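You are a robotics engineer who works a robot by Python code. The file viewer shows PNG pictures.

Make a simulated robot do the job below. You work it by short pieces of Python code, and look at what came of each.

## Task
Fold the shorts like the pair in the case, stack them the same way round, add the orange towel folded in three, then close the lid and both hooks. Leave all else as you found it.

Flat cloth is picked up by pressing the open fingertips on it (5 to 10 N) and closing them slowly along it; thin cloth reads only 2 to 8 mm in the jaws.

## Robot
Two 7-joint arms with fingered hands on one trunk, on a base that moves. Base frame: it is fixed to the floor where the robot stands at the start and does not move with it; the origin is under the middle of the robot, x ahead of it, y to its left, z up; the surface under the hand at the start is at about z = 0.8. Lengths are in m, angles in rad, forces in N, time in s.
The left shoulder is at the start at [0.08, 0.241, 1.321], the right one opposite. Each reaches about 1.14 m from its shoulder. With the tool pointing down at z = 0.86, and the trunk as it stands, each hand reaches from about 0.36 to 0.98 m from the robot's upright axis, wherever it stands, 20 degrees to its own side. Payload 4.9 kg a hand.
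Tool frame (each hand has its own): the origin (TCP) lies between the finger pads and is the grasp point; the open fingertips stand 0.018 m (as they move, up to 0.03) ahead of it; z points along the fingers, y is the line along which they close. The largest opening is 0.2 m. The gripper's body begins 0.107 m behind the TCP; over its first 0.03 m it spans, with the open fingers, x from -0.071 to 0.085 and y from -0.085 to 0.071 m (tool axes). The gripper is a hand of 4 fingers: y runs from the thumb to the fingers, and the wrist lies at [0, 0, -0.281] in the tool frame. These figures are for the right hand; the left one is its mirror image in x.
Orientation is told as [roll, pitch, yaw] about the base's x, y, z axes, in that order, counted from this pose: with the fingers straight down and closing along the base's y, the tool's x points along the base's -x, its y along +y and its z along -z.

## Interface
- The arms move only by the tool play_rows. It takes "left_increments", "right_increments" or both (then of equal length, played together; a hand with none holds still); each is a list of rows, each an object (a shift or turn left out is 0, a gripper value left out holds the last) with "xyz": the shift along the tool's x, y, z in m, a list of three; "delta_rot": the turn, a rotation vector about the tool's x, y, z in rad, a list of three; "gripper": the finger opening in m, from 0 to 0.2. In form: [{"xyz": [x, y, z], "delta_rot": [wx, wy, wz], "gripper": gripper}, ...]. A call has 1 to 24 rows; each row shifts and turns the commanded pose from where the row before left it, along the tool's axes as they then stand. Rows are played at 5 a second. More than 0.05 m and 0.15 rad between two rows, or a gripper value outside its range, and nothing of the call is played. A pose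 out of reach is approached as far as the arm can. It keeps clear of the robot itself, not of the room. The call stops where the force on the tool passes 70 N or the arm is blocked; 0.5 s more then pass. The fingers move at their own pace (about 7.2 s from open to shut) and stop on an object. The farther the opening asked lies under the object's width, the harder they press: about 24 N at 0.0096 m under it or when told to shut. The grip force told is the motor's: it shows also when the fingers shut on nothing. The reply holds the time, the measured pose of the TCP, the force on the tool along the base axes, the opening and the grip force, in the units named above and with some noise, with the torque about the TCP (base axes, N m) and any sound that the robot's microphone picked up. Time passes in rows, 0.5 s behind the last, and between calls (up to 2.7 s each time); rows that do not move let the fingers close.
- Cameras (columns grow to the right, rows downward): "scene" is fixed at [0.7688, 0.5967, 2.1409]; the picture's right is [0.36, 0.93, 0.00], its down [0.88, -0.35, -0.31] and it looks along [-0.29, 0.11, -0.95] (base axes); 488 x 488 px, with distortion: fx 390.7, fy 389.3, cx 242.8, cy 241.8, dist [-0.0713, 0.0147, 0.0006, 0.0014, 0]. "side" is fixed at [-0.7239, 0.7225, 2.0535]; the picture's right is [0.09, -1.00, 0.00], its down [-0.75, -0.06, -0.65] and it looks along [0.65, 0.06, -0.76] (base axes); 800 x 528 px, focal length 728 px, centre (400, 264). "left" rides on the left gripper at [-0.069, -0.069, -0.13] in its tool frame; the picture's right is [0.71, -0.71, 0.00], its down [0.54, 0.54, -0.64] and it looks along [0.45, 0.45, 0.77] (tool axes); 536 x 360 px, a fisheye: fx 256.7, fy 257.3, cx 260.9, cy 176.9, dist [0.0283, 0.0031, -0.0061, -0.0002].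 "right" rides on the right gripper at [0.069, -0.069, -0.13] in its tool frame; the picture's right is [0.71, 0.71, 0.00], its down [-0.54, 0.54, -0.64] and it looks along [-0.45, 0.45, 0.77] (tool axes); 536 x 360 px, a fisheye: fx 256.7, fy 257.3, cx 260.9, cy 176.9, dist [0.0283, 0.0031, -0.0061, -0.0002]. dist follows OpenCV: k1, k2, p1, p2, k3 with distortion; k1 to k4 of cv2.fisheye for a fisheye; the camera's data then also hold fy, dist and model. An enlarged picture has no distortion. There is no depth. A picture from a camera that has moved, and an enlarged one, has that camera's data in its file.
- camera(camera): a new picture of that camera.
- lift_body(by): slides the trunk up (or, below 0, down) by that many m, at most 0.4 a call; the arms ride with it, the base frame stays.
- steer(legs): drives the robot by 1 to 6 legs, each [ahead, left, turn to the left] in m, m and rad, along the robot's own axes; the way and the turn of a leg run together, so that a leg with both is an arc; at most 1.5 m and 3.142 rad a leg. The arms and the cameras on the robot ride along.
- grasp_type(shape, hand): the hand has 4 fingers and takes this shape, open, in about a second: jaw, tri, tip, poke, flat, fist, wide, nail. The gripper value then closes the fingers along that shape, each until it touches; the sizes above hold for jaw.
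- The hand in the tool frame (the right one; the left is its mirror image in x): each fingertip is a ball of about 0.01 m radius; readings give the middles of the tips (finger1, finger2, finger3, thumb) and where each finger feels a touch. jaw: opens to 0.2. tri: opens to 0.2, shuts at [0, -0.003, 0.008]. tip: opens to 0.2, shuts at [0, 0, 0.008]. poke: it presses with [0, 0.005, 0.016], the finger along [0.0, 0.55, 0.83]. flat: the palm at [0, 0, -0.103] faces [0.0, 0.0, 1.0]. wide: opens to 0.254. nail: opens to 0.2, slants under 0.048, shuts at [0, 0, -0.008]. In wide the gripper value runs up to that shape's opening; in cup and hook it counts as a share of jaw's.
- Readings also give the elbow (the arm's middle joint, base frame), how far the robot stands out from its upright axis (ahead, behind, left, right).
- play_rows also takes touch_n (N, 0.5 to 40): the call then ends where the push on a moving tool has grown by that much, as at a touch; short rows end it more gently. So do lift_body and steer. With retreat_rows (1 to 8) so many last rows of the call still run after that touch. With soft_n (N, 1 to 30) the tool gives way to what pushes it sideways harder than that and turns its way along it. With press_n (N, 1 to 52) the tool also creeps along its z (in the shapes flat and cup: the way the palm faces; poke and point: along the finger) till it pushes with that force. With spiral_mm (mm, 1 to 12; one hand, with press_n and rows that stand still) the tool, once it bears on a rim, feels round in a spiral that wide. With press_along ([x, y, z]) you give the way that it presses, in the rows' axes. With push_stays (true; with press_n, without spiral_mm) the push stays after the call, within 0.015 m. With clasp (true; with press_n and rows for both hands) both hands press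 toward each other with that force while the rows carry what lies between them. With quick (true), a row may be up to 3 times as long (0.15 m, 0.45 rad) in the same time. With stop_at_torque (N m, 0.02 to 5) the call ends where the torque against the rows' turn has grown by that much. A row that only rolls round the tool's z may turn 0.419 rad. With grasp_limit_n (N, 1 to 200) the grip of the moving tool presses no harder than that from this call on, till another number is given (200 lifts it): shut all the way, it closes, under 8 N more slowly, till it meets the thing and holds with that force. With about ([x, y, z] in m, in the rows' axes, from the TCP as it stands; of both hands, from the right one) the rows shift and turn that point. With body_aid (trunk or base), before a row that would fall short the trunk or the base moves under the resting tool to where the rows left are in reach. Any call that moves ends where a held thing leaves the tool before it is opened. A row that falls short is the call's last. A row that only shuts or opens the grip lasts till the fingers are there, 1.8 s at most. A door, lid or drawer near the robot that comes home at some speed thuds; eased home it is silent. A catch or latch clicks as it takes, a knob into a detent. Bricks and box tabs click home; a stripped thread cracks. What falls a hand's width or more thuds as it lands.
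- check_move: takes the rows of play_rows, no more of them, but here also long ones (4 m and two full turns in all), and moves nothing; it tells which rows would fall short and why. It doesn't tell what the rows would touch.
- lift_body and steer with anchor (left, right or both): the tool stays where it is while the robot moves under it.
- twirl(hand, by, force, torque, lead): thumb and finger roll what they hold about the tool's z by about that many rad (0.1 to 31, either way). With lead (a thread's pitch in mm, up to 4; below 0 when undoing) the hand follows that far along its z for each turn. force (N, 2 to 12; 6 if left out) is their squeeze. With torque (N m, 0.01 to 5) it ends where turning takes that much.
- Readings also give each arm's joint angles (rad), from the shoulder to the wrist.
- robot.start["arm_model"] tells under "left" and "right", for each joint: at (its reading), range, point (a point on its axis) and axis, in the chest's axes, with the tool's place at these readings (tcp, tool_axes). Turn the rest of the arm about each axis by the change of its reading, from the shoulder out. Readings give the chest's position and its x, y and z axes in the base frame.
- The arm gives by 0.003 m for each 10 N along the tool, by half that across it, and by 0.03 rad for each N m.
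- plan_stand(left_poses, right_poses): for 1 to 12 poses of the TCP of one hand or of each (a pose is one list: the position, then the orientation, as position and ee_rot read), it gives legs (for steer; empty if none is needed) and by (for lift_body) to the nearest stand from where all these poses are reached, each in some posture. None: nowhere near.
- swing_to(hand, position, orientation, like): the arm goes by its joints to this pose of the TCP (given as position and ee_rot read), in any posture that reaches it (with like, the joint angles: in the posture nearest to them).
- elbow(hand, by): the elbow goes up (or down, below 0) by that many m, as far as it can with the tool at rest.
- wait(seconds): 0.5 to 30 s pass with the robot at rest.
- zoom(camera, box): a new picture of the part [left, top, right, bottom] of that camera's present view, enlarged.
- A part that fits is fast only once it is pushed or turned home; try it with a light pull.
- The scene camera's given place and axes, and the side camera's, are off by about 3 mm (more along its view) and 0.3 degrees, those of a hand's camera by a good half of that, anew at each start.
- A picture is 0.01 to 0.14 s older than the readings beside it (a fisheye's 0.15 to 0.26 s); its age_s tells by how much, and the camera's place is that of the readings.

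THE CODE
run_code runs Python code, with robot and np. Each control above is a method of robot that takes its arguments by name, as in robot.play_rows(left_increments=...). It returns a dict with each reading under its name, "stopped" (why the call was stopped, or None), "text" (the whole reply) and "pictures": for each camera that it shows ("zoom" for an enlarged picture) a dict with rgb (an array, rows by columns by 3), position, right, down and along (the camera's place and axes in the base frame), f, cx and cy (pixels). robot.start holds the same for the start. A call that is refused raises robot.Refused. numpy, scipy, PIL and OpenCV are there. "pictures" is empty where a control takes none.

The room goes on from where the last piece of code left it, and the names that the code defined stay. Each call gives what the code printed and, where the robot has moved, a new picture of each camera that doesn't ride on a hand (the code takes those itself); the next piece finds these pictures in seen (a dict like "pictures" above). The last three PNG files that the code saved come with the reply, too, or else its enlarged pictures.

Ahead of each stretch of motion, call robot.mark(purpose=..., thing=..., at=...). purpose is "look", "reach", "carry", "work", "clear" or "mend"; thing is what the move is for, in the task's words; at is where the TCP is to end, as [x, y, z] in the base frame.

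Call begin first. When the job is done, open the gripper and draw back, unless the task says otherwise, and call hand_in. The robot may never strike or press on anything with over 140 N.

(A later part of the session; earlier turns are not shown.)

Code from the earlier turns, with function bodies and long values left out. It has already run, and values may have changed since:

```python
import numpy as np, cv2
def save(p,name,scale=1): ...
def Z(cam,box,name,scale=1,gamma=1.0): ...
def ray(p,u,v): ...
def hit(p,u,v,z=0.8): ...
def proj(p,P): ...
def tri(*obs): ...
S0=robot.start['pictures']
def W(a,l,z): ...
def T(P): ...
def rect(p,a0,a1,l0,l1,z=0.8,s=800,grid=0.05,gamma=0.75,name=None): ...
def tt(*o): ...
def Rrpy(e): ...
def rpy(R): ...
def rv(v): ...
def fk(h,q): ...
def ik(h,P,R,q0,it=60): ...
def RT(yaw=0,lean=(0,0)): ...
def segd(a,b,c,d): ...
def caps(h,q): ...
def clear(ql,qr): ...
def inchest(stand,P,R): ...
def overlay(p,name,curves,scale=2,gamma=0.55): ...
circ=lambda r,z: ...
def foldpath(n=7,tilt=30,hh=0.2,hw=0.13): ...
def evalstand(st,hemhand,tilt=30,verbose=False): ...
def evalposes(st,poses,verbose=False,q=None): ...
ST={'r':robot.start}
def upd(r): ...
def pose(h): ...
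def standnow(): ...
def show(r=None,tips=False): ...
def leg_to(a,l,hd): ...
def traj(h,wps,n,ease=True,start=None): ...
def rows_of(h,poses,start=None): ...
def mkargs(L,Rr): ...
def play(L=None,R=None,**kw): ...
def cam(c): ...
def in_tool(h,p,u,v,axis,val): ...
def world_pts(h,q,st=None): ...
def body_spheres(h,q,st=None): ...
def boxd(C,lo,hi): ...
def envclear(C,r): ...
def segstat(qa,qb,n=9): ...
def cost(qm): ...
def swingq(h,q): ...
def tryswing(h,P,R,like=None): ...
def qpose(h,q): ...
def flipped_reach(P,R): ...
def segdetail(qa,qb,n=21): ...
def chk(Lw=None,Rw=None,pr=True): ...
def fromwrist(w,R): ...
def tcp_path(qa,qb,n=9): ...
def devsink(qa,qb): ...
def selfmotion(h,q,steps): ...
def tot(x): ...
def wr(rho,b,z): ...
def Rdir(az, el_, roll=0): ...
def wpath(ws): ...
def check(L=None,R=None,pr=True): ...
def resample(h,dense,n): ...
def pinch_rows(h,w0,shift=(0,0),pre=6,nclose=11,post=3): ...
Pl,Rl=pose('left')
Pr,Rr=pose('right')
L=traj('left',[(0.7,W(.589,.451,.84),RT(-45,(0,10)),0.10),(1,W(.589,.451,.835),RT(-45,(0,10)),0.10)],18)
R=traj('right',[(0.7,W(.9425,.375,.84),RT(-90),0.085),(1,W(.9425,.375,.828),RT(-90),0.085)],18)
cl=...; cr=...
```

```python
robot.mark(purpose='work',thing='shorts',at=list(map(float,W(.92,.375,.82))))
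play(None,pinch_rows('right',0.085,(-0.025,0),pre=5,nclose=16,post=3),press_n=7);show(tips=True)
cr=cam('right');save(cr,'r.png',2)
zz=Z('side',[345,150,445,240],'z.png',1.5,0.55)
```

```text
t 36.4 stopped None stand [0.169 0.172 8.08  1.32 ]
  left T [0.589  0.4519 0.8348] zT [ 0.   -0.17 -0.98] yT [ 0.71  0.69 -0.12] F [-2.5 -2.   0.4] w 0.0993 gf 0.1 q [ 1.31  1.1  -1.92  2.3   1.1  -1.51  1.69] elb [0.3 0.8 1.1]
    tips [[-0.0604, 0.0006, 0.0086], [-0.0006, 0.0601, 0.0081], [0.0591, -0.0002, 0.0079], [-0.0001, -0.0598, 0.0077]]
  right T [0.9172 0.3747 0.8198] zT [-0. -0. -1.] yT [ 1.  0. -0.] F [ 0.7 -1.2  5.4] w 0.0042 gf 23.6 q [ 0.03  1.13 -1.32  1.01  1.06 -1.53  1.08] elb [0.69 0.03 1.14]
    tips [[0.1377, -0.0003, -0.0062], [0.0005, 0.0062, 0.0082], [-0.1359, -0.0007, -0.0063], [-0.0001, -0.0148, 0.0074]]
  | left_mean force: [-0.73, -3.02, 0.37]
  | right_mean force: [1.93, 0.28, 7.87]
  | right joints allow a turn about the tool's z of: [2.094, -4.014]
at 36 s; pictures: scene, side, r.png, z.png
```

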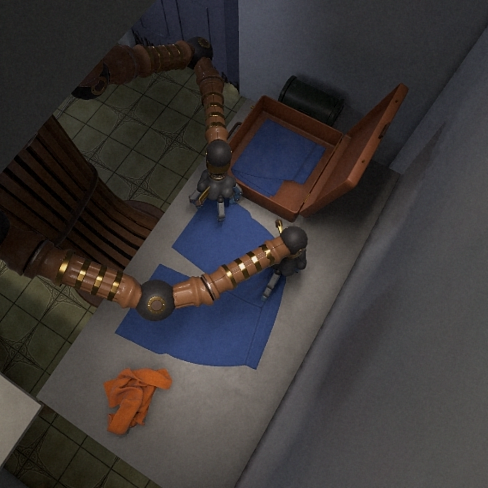

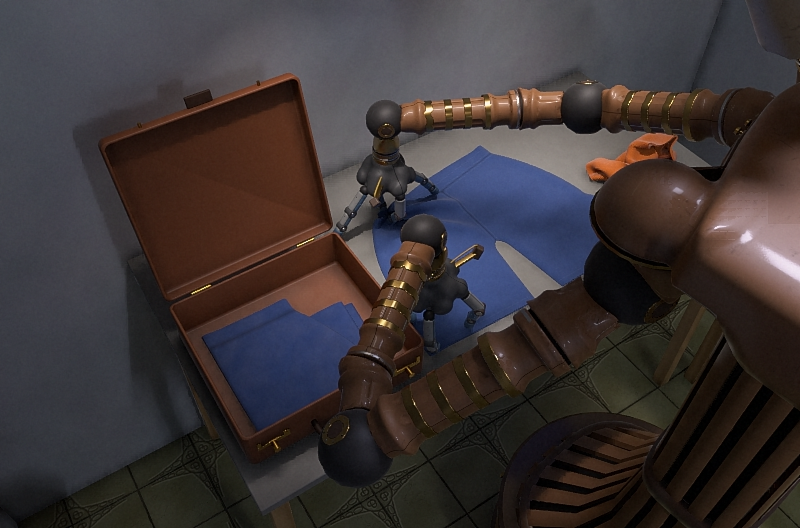

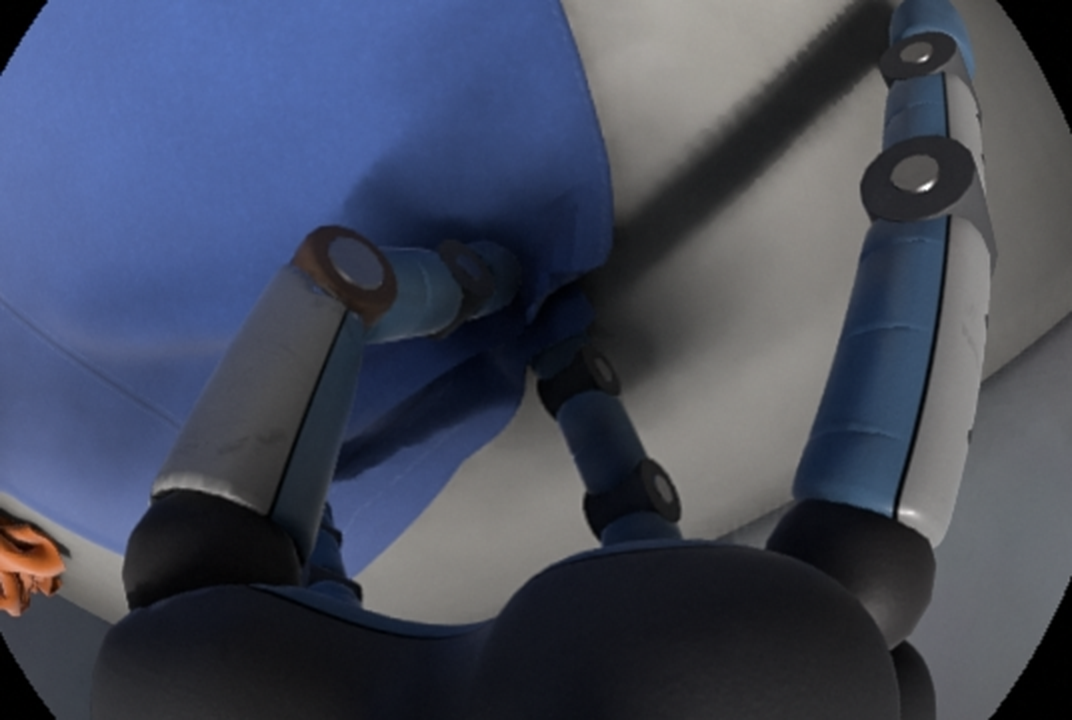

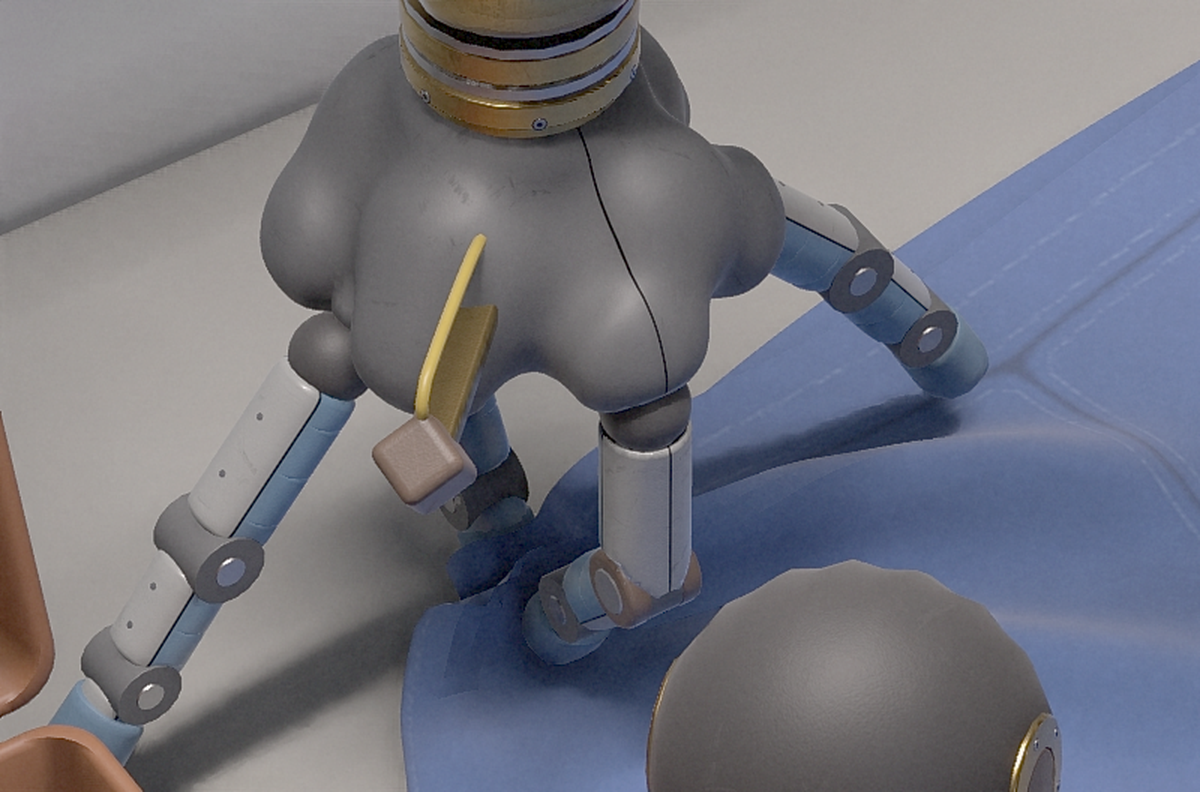

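```python
def pinch_rows(h,w0,shift=(0,0,0),pre=6,nclose=11,post=3):
    shift=list(shift)+[0]*(3-len(shift))
    P,R_=pose(h);out=[(P,R_,None)]*pre
    for k in range(1,nclose+1): out.append((P+W(*shift)*k/nclose,R_,max(0.0,w0*(1-k/nclose))))
    return out+[(out[-1][0],R_,0.0)]*post
robot.mark(purpose='work',thing='shorts',at=list(map(float,W(.595,.464,.822))))
play(pinch_rows('left',0.10,(0.006,0.012,-0.005),pre=4,nclose=18,post=2),None,press_n=7);show(tips=True)
cl=cam('left');save(cl,'l.png',2)
za_=Z('left',[150,60,380,260],'z.png',2,0.45)
```

```text
t 44.0 stopped None stand [0.169 0.172 8.08  1.32 ]
  left T [0.5933 0.4604 0.819 ] zT [ 0.   -0.18 -0.98] yT [ 0.71  0.69 -0.12] F [-0.5 -2.6  8.5] w 0.0324 gf 23.9 q [ 1.32  1.09 -1.93  2.26  1.09 -1.48  1.65] elb [0.3 0.8 1.1]
    tips [[-0.0101, -0.0009, -0.0001], [-0.0012, 0.015, 0.0021], [0.0131, -0.0003, 0.0016], [0.0, -0.0161, 0.0028]]
  right T [0.917  0.3748 0.8198] zT [-0. -0. -1.] yT [ 1.  0. -0.] F [ 0.8 -1.   5.4] w 0.0042 gf 23.8 q [ 0.03  1.13 -1.32  1.01  1.06 -1.53  1.07] elb [0.69 0.03 1.14]
    tips [[0.1148, 0.0004, 0.0066], [0.0005, 0.0062, 0.0082], [-0.1161, -0.0002, 0.0058], [-0.0001, -0.0148, 0.0074]]
  | left_mean force: [1.16, -2.37, 8.44]
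  | right_mean force: [1.21, -0.24, 5.52]
  | left joints allow a turn about the tool's z of: [5.236, -1.745]
at 44 s; pictures: scene, side, l.png, z.png
```

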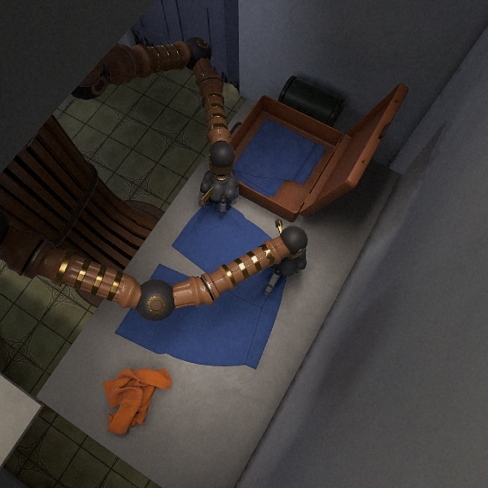

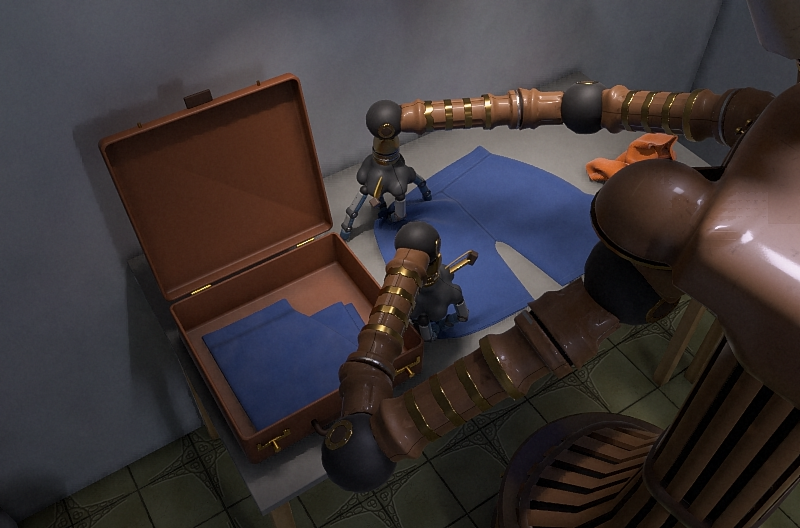

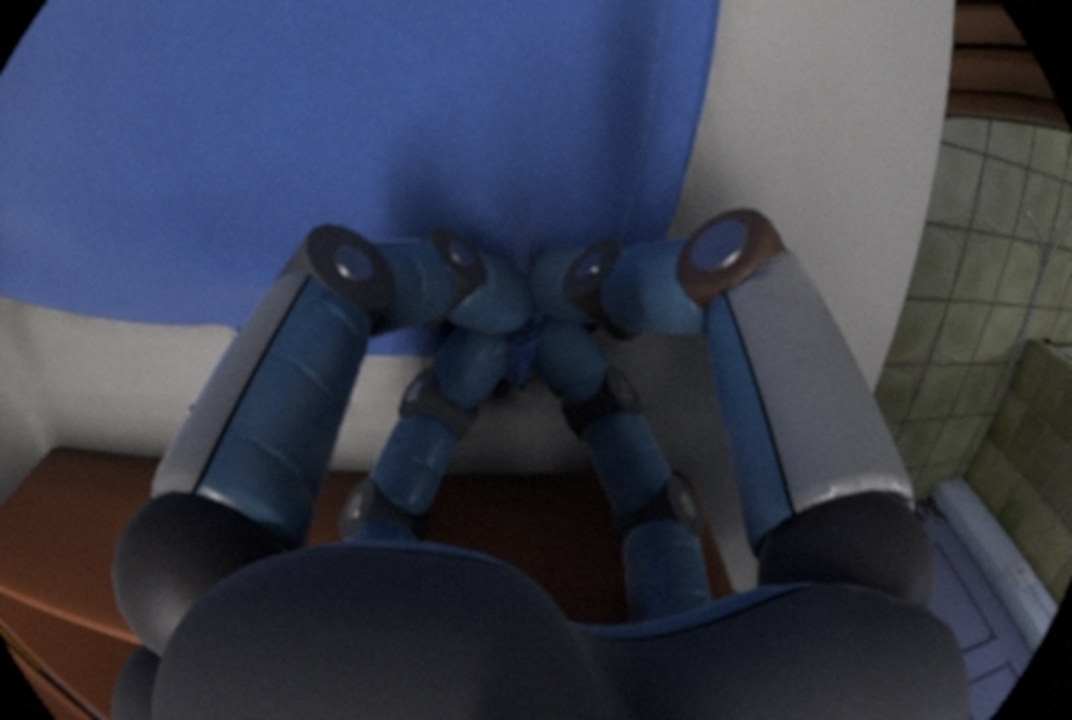

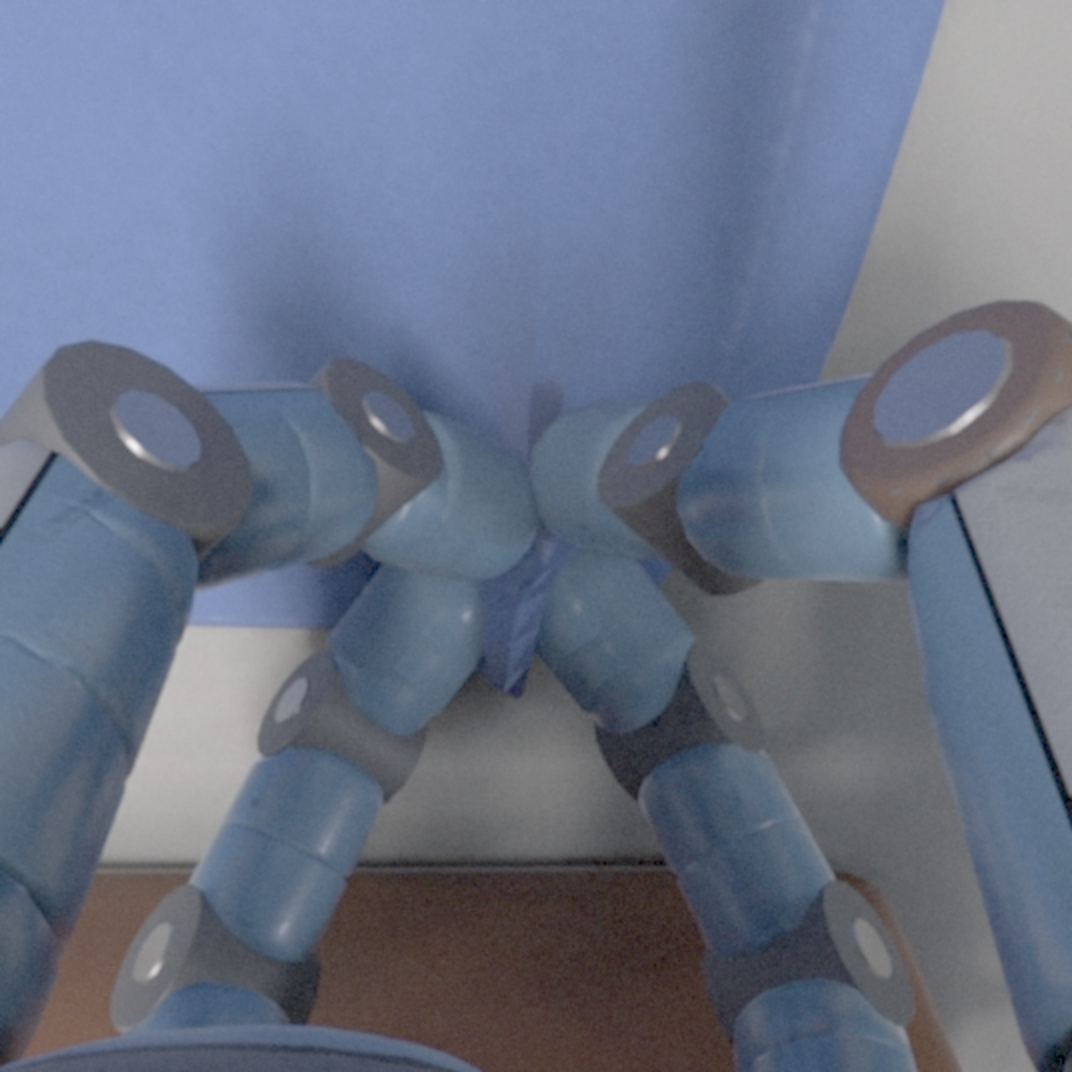

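```python
Pl,Rl=pose('left');Pr,Rr=pose('right')
dz=[0.001,0.002,0.003,0.004,0.005,0.006,0.008,0.011,0.015,0.02]
L=[(Pl+W(0,-0.3*d,d),Rl,0.0) for d in dz]; R=[(Pr+W(0,-0.3*d,d),Rr,0.0) for d in dz]
robot.mark(purpose='work',thing='shorts',at=list(map(float,L[-1][0])))
play(L,R);show(tips=True)
cl=cam('left');cr=cam('right');save(cl,'l.png',2);save(cr,'r.png',2)
za_=Z('left',[150,60,380,260],'z.png',2,0.45)
```

```text
t 47.2 stopped None stand [0.169 0.172 8.08  1.32 ]
  left T [0.5943 0.4551 0.8359] zT [ 0.   -0.17 -0.98] yT [ 0.71  0.69 -0.12] F [-2.2 -2.  -0.9] w 0.0253 gf 24.1 q [ 1.31  1.1  -1.9   2.29  1.11 -1.52  1.68] elb [0.3 0.8 1.1]
    tips [[-0.0096, -0.0004, 0.0022], [-0.0023, 0.0145, 0.0029], [0.0129, -0.0008, 0.0027], [0.0012, -0.0163, 0.0047]]
  right T [0.9171 0.3687 0.8373] zT [-0. -0. -1.] yT [ 1.  0. -0.] F [-2.6  0.6  0.2] w 0.0042 gf 24.0 q [ 0.05  1.14 -1.31  1.06  1.07 -1.57  1.09] elb [0.69 0.02 1.14]
    tips [[0.1148, 0.0004, 0.0066], [0.0005, 0.0062, 0.0082], [-0.1161, -0.0002, 0.0058], [-0.0001, -0.0148, 0.0074]]
  | left joints allow a turn about the tool's z of: [5.236, -1.571]
  | right joints allow a turn about the tool's z of: [2.094, -4.014]
at 48 s; pictures: scene, side, l.png, r.png, z.png
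```

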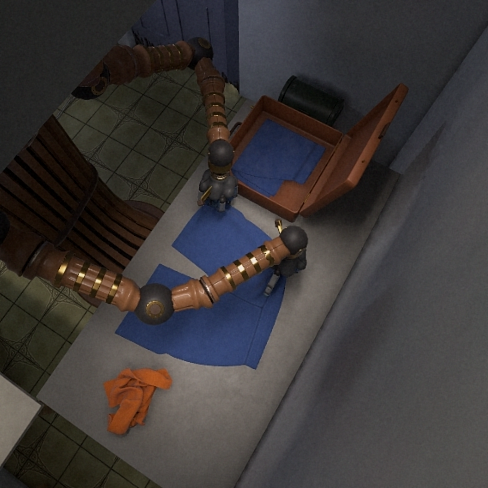

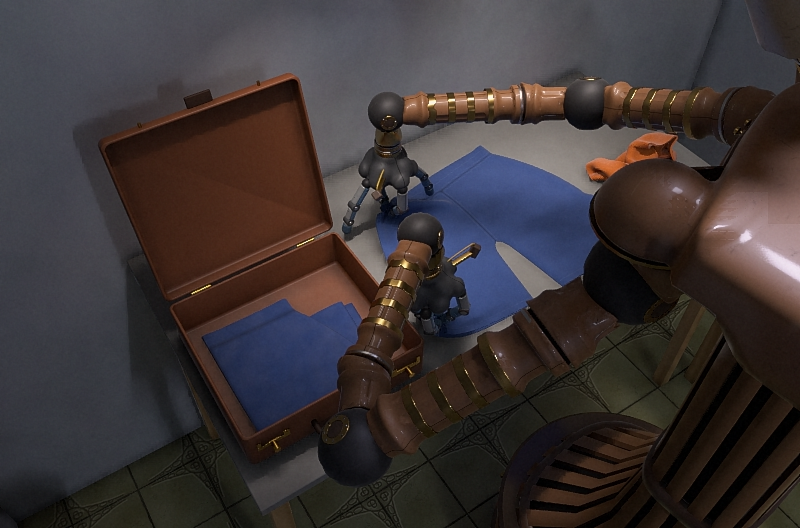

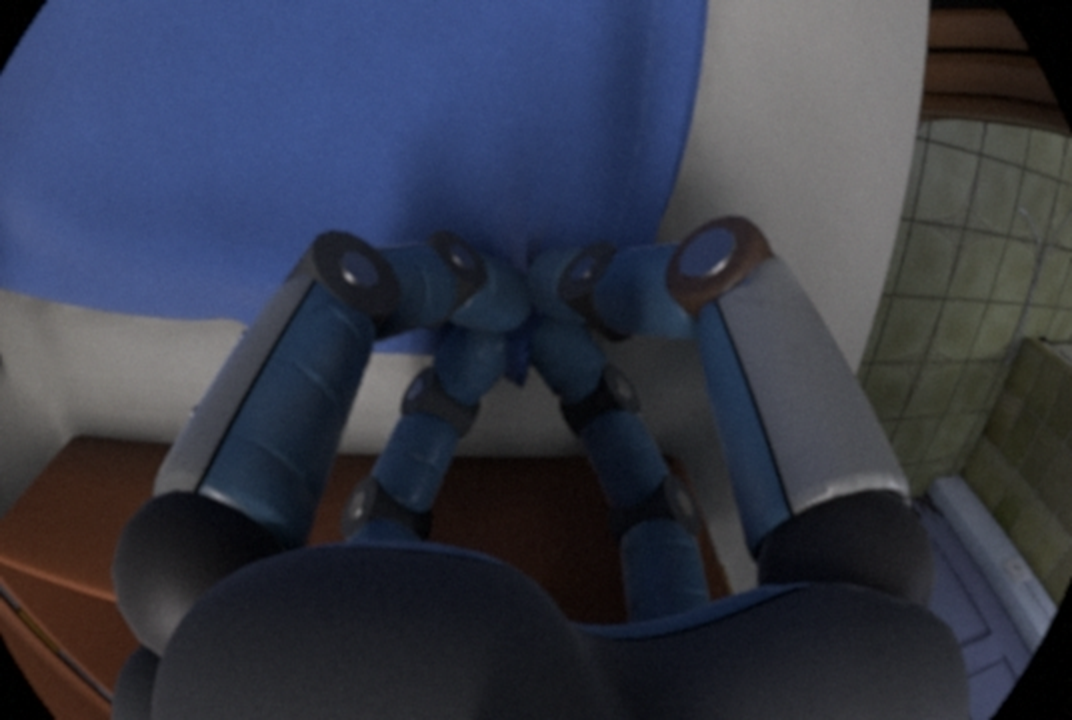

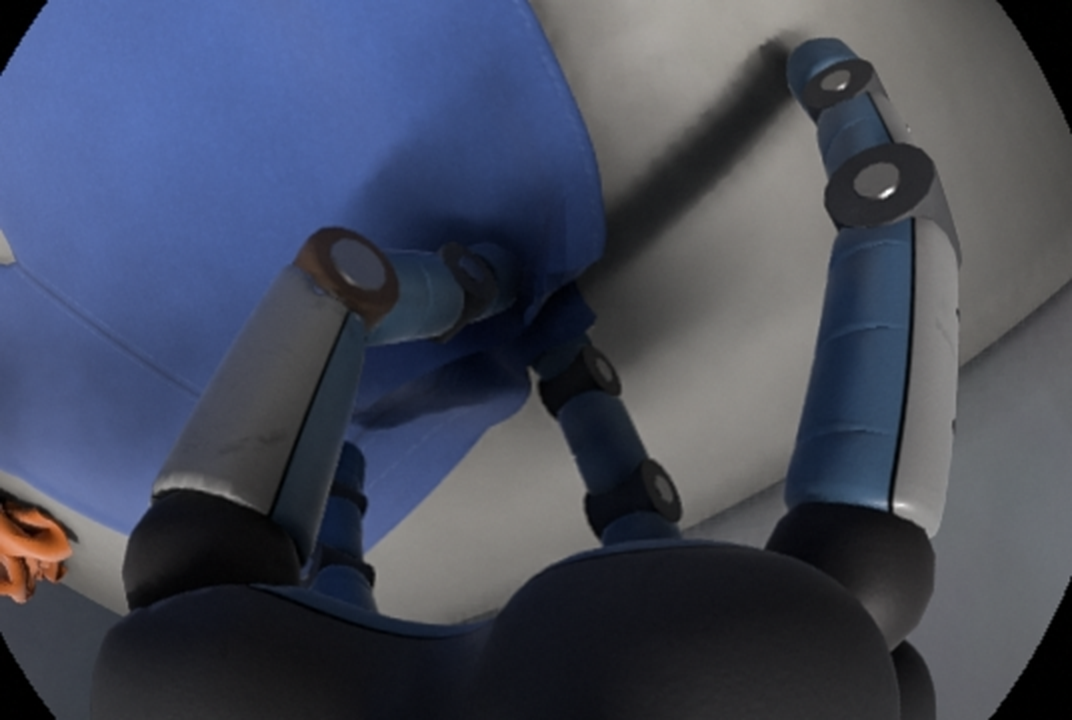

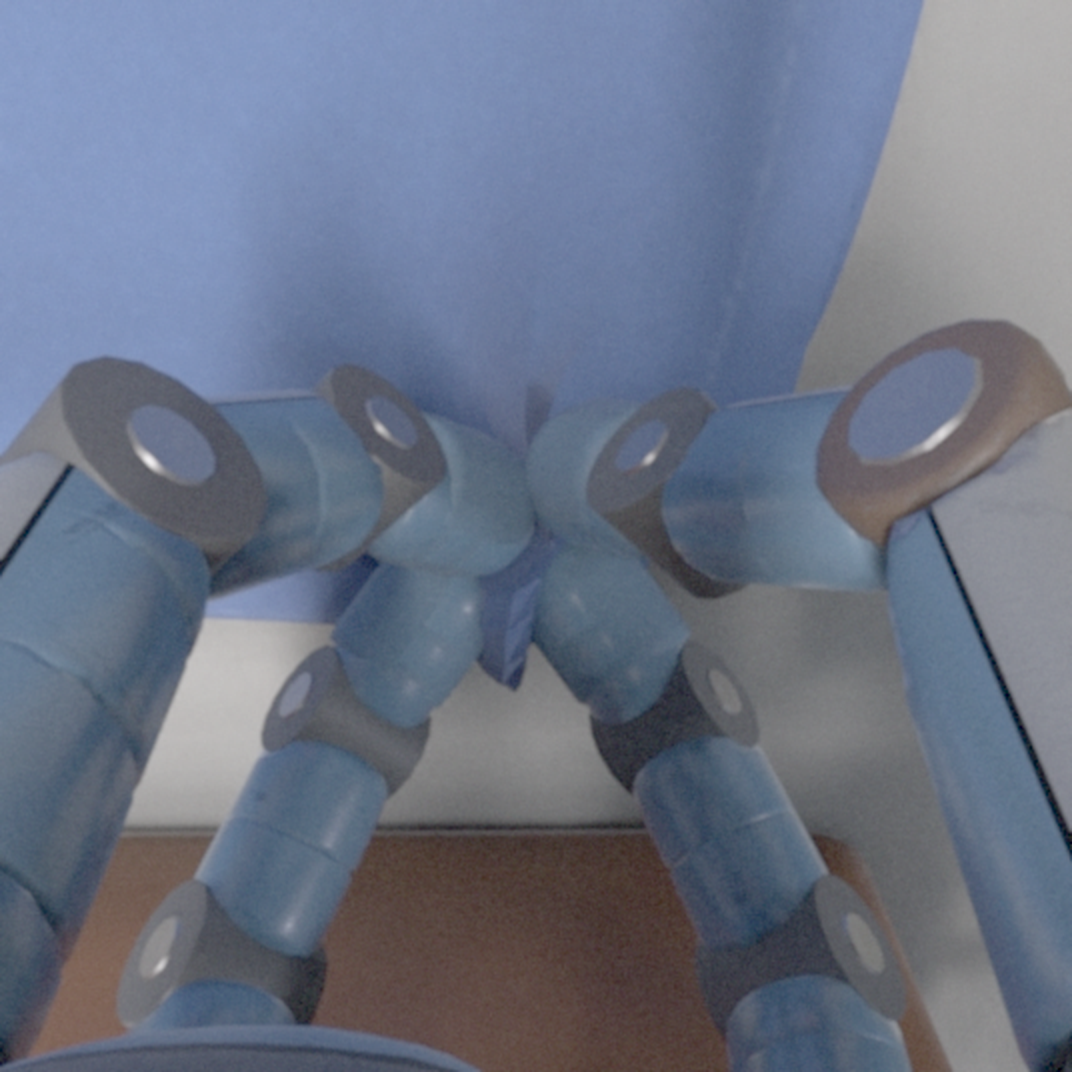

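```python
def top(name='a.png',box=(0.42,1.13,-0.25,0.6),z=0.803,s=1200,c='scene',grid=0.05):
    a0,a1,l0,l1=box
    base=S0[c]; uv=proj(base,[W(a,l,z) for a in(a0,a1) for l in(l0,l1)])
    Hh,Ww=base['rgb'].shape[:2]
    b=[int(max(0,uv[:,0].min())),int(max(0,uv[:,1].min())),int(min(Ww,uv[:,0].max())),int(min(Hh,uv[:,1].max()))]
    p=robot.zoom(camera=c,box=b)['pictures']['zoom']
    rect(p,a0,a1,l0,l1,z,s,grid,0.65,name);return p
top('a.png');top('b.png',c='side');
```

```text
at 48 s; pictures: a.png, b.png
```

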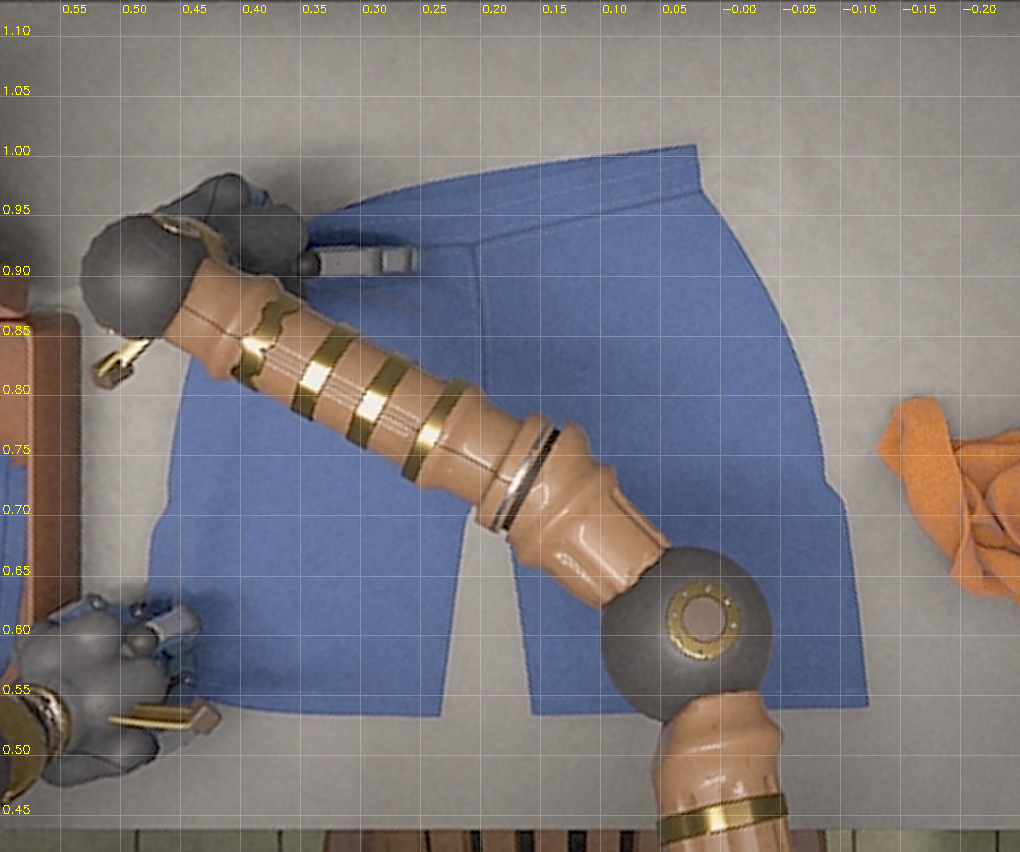

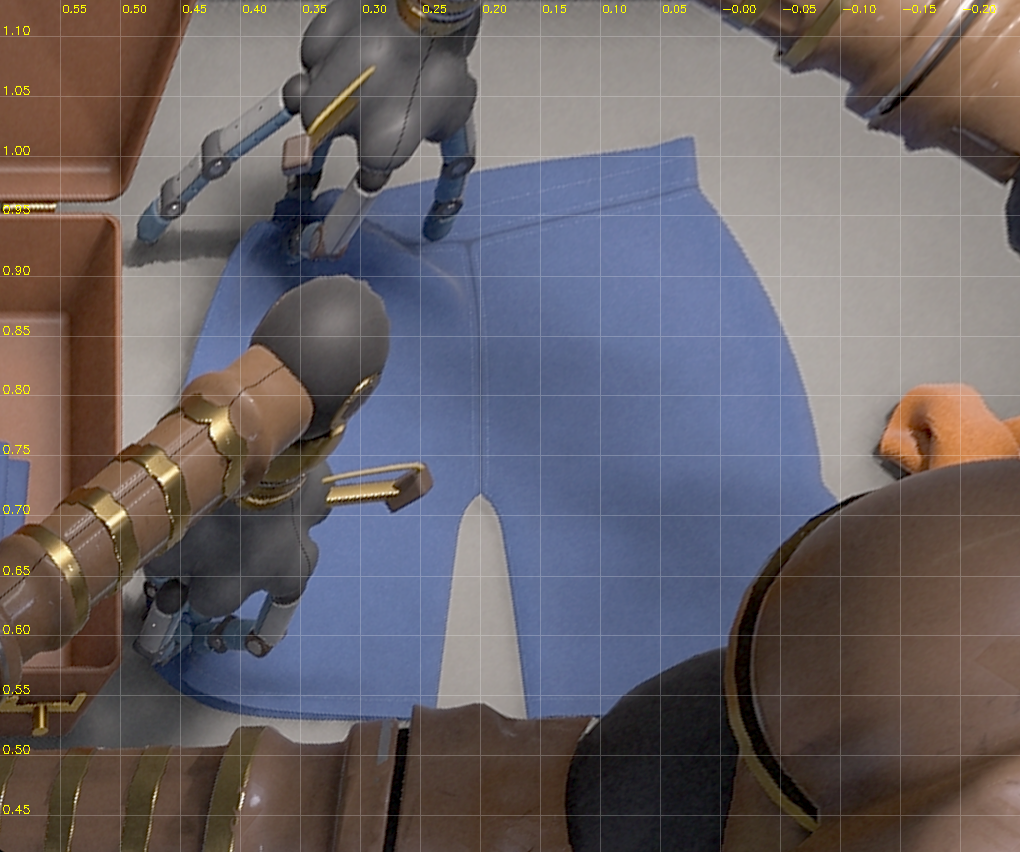

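```python
def fold1(tl=20,tr=10):
    Lw=[(0.25,W(.592,.375,.94),RT(-45,(0,5)),0.0),(0.5,W(.59,.2,1.02),RT(-45,(0,-tl*.3)),0.0),(0.78,W(.588,.01,.94),RT(-45,(0,-tl*.7)),0.0),(1,W(.586,-.07,.84),RT(-45,(0,-tl)),0.0)]
    Rw=[(0.25,W(.92,.325,.91),RT(-90),0.0),(0.5,W(.925,.205,.965),RT(-90,(0,-tr*.3)),0.0),(0.78,W(.935,.075,.91),RT(-90,(0,-tr*.7)),0.0),(1,W(.94,.03,.845),RT(-90,(0,-tr)),0.0)]
    return traj('left',Lw,24),traj('right',Rw,24)
for tl in(0,10,20,30):
    print(tl,end=' ');check(*fold1(tl))
for l,hd in((0.17,8),(0.1,8),(0.05,8),(0,8),(-0.05,10),(-0.1,12)):
    for tl in(0,15,30):
        w,e=evalposes((0.17,l,hd,1.32),[((W(.586,-.07,.84),RT(-45,(0,-tl))),(W(.94,.03,.845),RT(-90,(0,-10))))],q={'left':np.array([0,1.3,-1.7,1.8,1.3,-1.5,2.5]),'right':np.array([.6,1.2,-1.4,1.3,1.2,-1.5,1.])})
        print(l,hd,tl,round(w,3),round(e,3))
```

```text
0 check: every row is in reach
10 check: every row is in reach
20 check: left hand would fall short: row 22, 23, 24 (row 22: the arm would meet the other arm; short by 0.017 m and 0.017 rad; another posture of the arm reaches the last pose; with body_aid the robot looks for a place from which the rows are in reach)
30 check: left hand would fall short: row 19, 20, 21, 22, 23, 24 (row 19: the arm would meet the other arm; short by 0.014 m and 0.017 rad; another posture of the arm reaches the last pose; with body_aid the robot looks for a place from which the rows are in reach)
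0.17 8 0 0.052 0.0
0.17 8 15 -0.007 0.0
0.17 8 30 -0.043 0.0
0.1 8 0 0.083 0.0
0.1 8 15 0.022 0.0
0.1 8 30 -0.018 0.0
0.05 8 0 0.105 0.0
0.05 8 15 0.041 0.0
0.05 8 30 -0.002 0.0
0 8 0 0.126 0.0
0 8 15 0.061 0.0
0 8 30 0.016 0.0
-0.05 10 0 0.141 0.0
-0.05 10 15 0.08 0.0
-0.05 10 30 0.034 0.0
-0.1 12 0 0.152 0.0
-0.1 12 15 0.1 0.0
-0.1 12 30 0.052 0.0
at 48 s; pictures: scene, side
```

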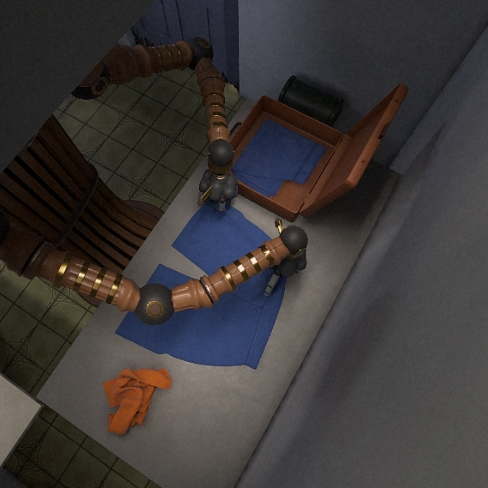

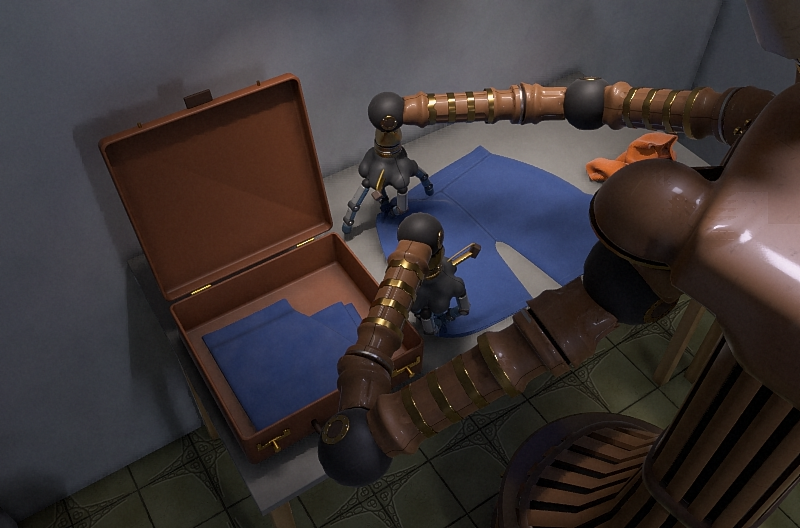

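```python
robot.mark(purpose='work',thing='shorts',at=list(map(float,W(.586,-.07,.84))))
L=traj('left',[(0.5,W(.592,.36,.95),RT(-45,(0,4)),0.0),(1,W(.59,.2,1.04),RT(-45,(0,-6)),0.0)],16)
R=traj('right',[(0.5,W(.92,.305,.915),RT(-90),0.0),(1,W(.928,.2,.972),RT(-90,(0,-4)),0.0)],16)
if check(L,R):
    play(L,R);show()
    cl=cam('left');cr=cam('right');save(cl,'l.png',2);save(cr,'r.png',2)
    zz=Z('side',[380,100,620,330],'z.png',1.5,0.6)
```

```text
check: every row is in reach
t 51.2 stopped None stand [0.169 0.172 8.08  1.316]
  left T [0.591  0.1982 1.0401] zT [ 0.    0.11 -0.99] yT [0.7  0.71 0.08] F [ 0.  -0.1 -0.8] w 0.0244 gf 24.3 q [ 0.32  1.55 -1.54  2.26  1.59 -1.71  2.59] elb [0.64 0.58 1.31]
  right T [0.9263 0.1977 0.9716] zT [ 0.    0.07 -1.  ] yT [ 1. -0.  0.] F [-2.8 -0.6 -0.9] w 0.0042 gf 23.5 q [ 0.47  1.18 -1.25  1.52  1.18 -1.78  1.08] elb [ 0.69 -0.16  1.16]
  | left joints allow a turn about the tool's z of: [5.585, -0.349]
  | right joints allow a turn about the tool's z of: [2.094, -4.014]
at 52 s; pictures: scene, side, l.png, r.png, z.png
```

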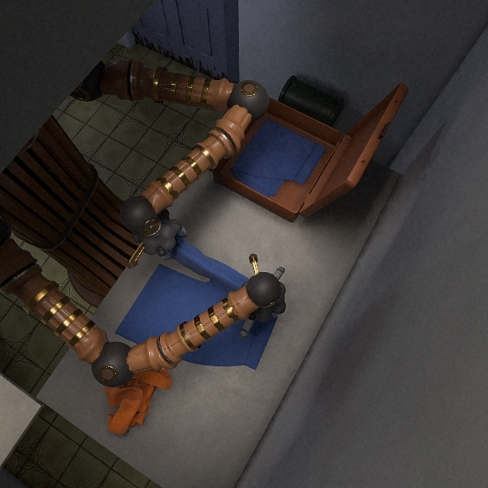

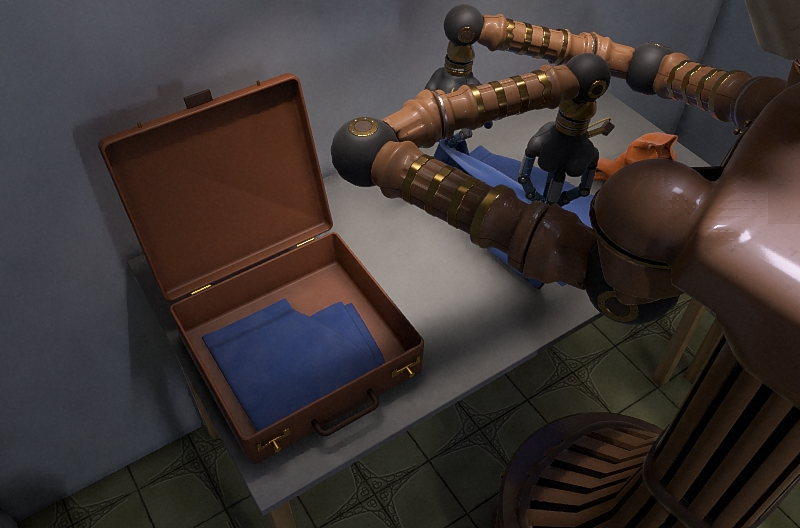

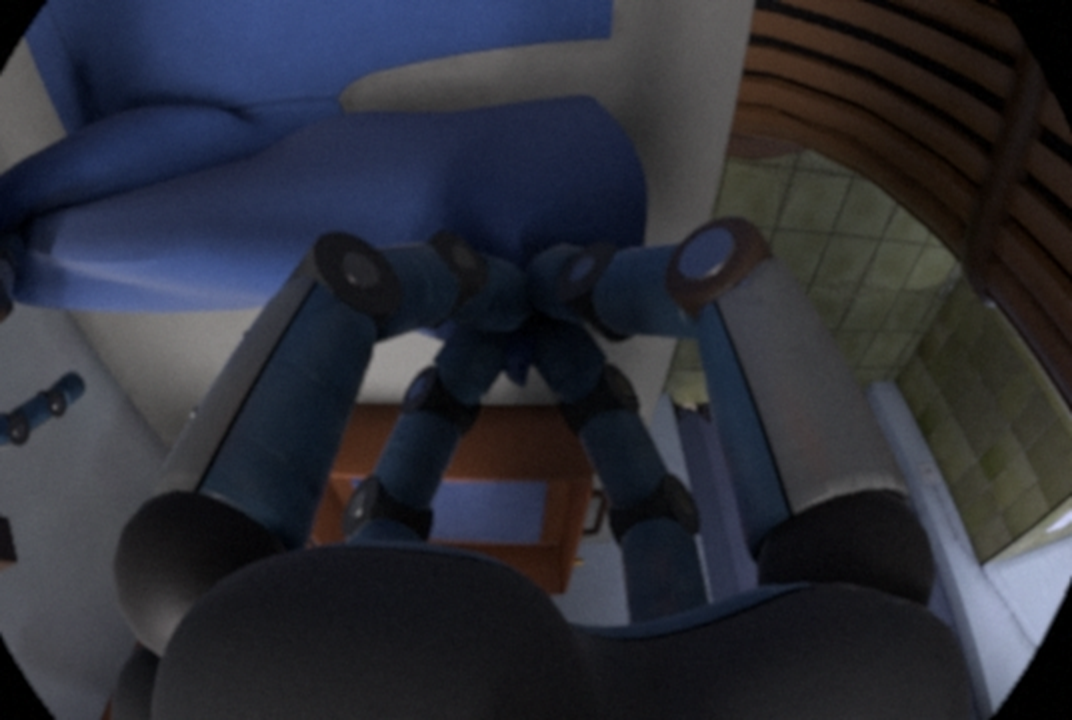

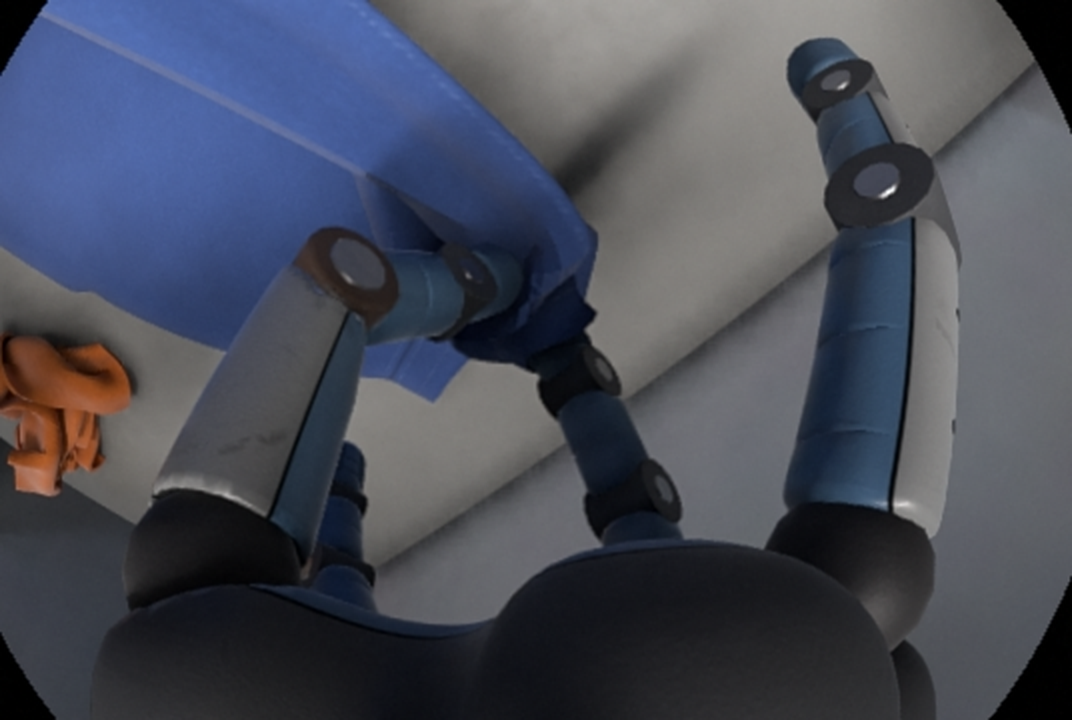

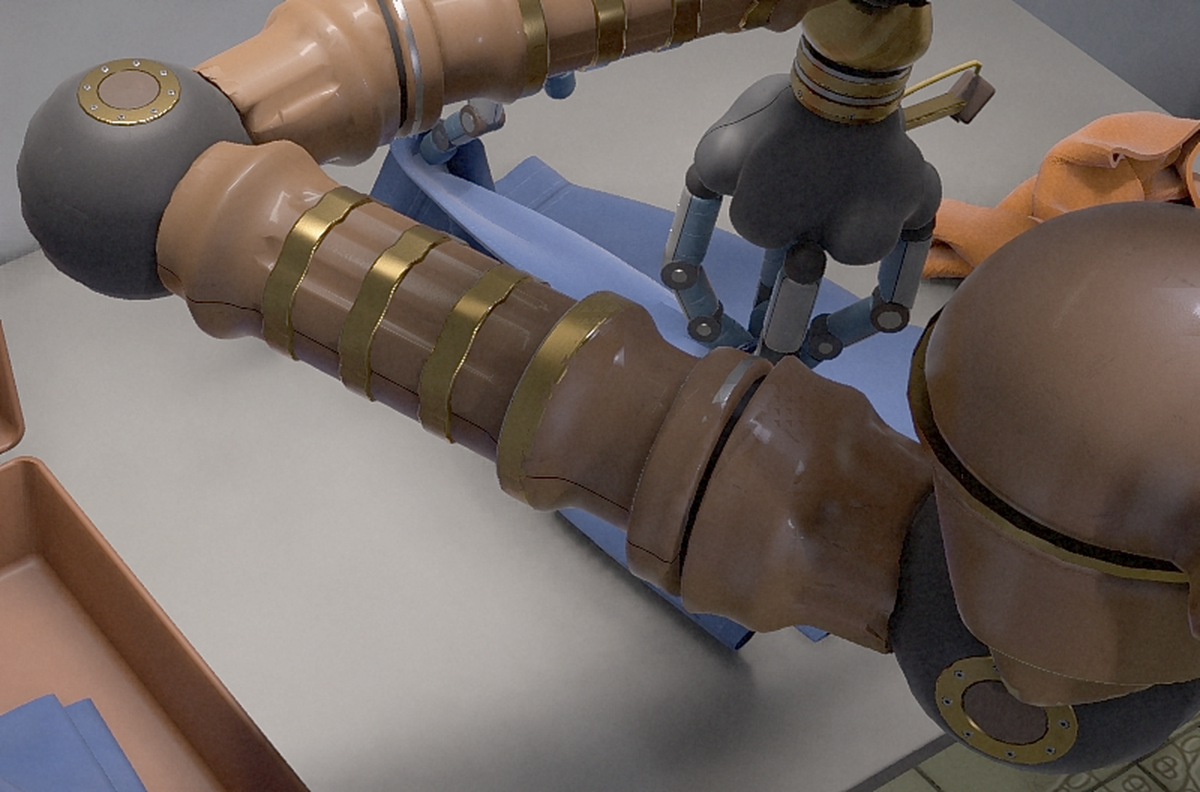

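```python
st=standnow()
def fold2(tl,tr,zr=0.86):
    Lw=[(0.25,W(.588,.14,1.085),RT(-45,(0,-tl*.45)),0.0),(0.65,W(.586,-.01,1.0),RT(-45,(0,-tl*.85)),0.0),(1,W(.585,-.085,.85),RT(-45,(0,-tl)),0.0)]
    Rw=[(0.25,W(.932,.16,.985),RT(-90,(0,-tr*.45)),0.0),(0.65,W(.938,.07,.935),RT(-90,(0,-tr*.85)),0.0),(1,W(.942,.025,zr),RT(-90,(0,-tr)),0.0)]
    return traj('left',Lw,20),traj('right',Rw,20)
ql=np.array(ST['r']['left_joint angles']);qr=np.array(ST['r']['right_joint angles'])
for qq in [qr]+selfmotion('right',qr,9)[:9:2]:
    L,R=fold2(35,25,0.875)
    w,e=evalposes(st,[((a[0],a[1]),(b[0],b[1])) for a,b in zip(L[1::2],R[1::2])],q={'left':ql.copy(),'right':qq.copy()})
    print(qq.round(2),world_pts('right',qq)[2].round(2),round(w,3),round(e,3))
for tl,tr in((10,25),(15,25),(20,10),(35,25)): check(*fold2(tl,tr,0.875))
```

```text
[ 0.47  1.18 -1.25  1.52  1.18 -1.78  1.08] [ 0.69 -0.16  1.16] -0.07 0.0
[ 0.49  1.24 -1.33  1.52  1.25 -1.72  1.1 ] [ 0.69 -0.17  1.18] -0.061 0.0
[ 0.51  1.38 -1.49  1.52  1.4  -1.57  1.14] [ 0.7  -0.18  1.24] -0.045 0.0
[ 0.51  1.52 -1.65  1.52  1.55 -1.42  1.16] [ 0.71 -0.18  1.29] -0.029 0.0
[ 0.49  1.66 -1.81  1.52  1.7  -1.27  1.15] [ 0.71 -0.17  1.35] -0.02 0.0
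[ 0.45  1.79 -1.97  1.52  1.85 -1.13  1.12] [ 0.71 -0.16  1.4 ] -0.008 0.0
check: every row is in reach
check: every row is in reach
check: left hand would fall short: row 16, 17, 18, 19, 20 (row 16: the arm would meet the other arm; short by 0.025 m and 0.0 rad; the last pose is in reach with the trunk moved by 0.05 m; with body_aid the robot looks for a place from which the rows are in reach)
check: left hand would fall short: row 15, 16, 17, 18, 19, 20 (row 15: the arm would meet the other arm; short by 0.027 m and 0.017 rad; another posture of the arm reaches the last pose; with body_aid the robot looks for a place from which the rows are in reach)
at 53 s; pictures: scene, side
```

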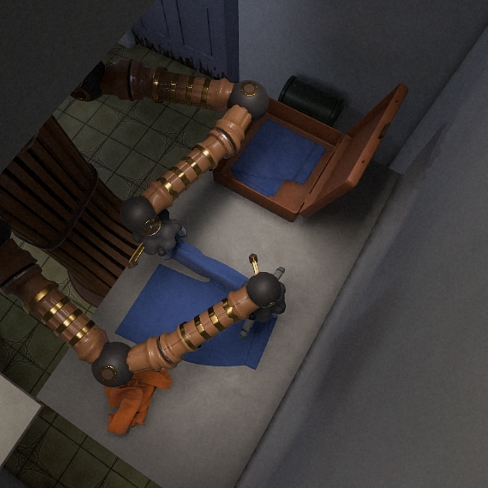

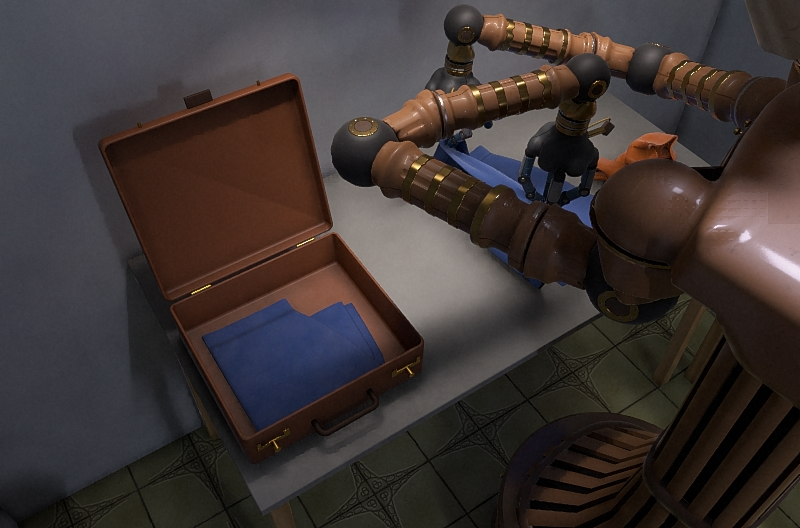

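```python
for l in(-0.03,-0.06,-0.1):
    L,R=fold2(40,38,0.895)
    print(l,np.round(evalposes((0.16,l,8,1.32),[((a[0],a[1]),(b[0],b[1])) for a,b in zip(L[::2],R[::2])],q={'left':ql.copy(),'right':qr.copy()}),3))
robot.mark(purpose='work',thing='shorts',at=list(map(float,W(.585,-.085,.865))))
upd(robot.steer(legs=[leg_to(0.16,-0.07,8)],anchor='both'));show()
```

```text
-0.03 [-0.002  0.   ]
-0.06 [0.009 0.   ]
-0.1 [0.025 0.   ]
t 58.1 stopped None stand [ 0.169 -0.072  7.793  1.32 ]
  left T [0.592  0.1997 1.0387] zT [ 0.    0.1  -0.99] yT [0.71 0.7  0.07] F [ 2.8 -1.3 -1.2] w 0.0244 gf 23.8 q [ 0.97  1.54 -1.55  2.44  1.53 -1.71  2.11] elb [0.45 0.56 1.31]
  right T [0.9274 0.1995 0.9708] zT [ 0.    0.07 -1.  ] yT [ 1. -0.  0.] F [-3.9 -0.8 -1.2] w 0.0042 gf 23.8 q [-0.08  1.31 -1.19  0.94  1.16 -1.64  1.09] elb [ 0.69 -0.17  1.22]
at 58 s; pictures: scene, side
```

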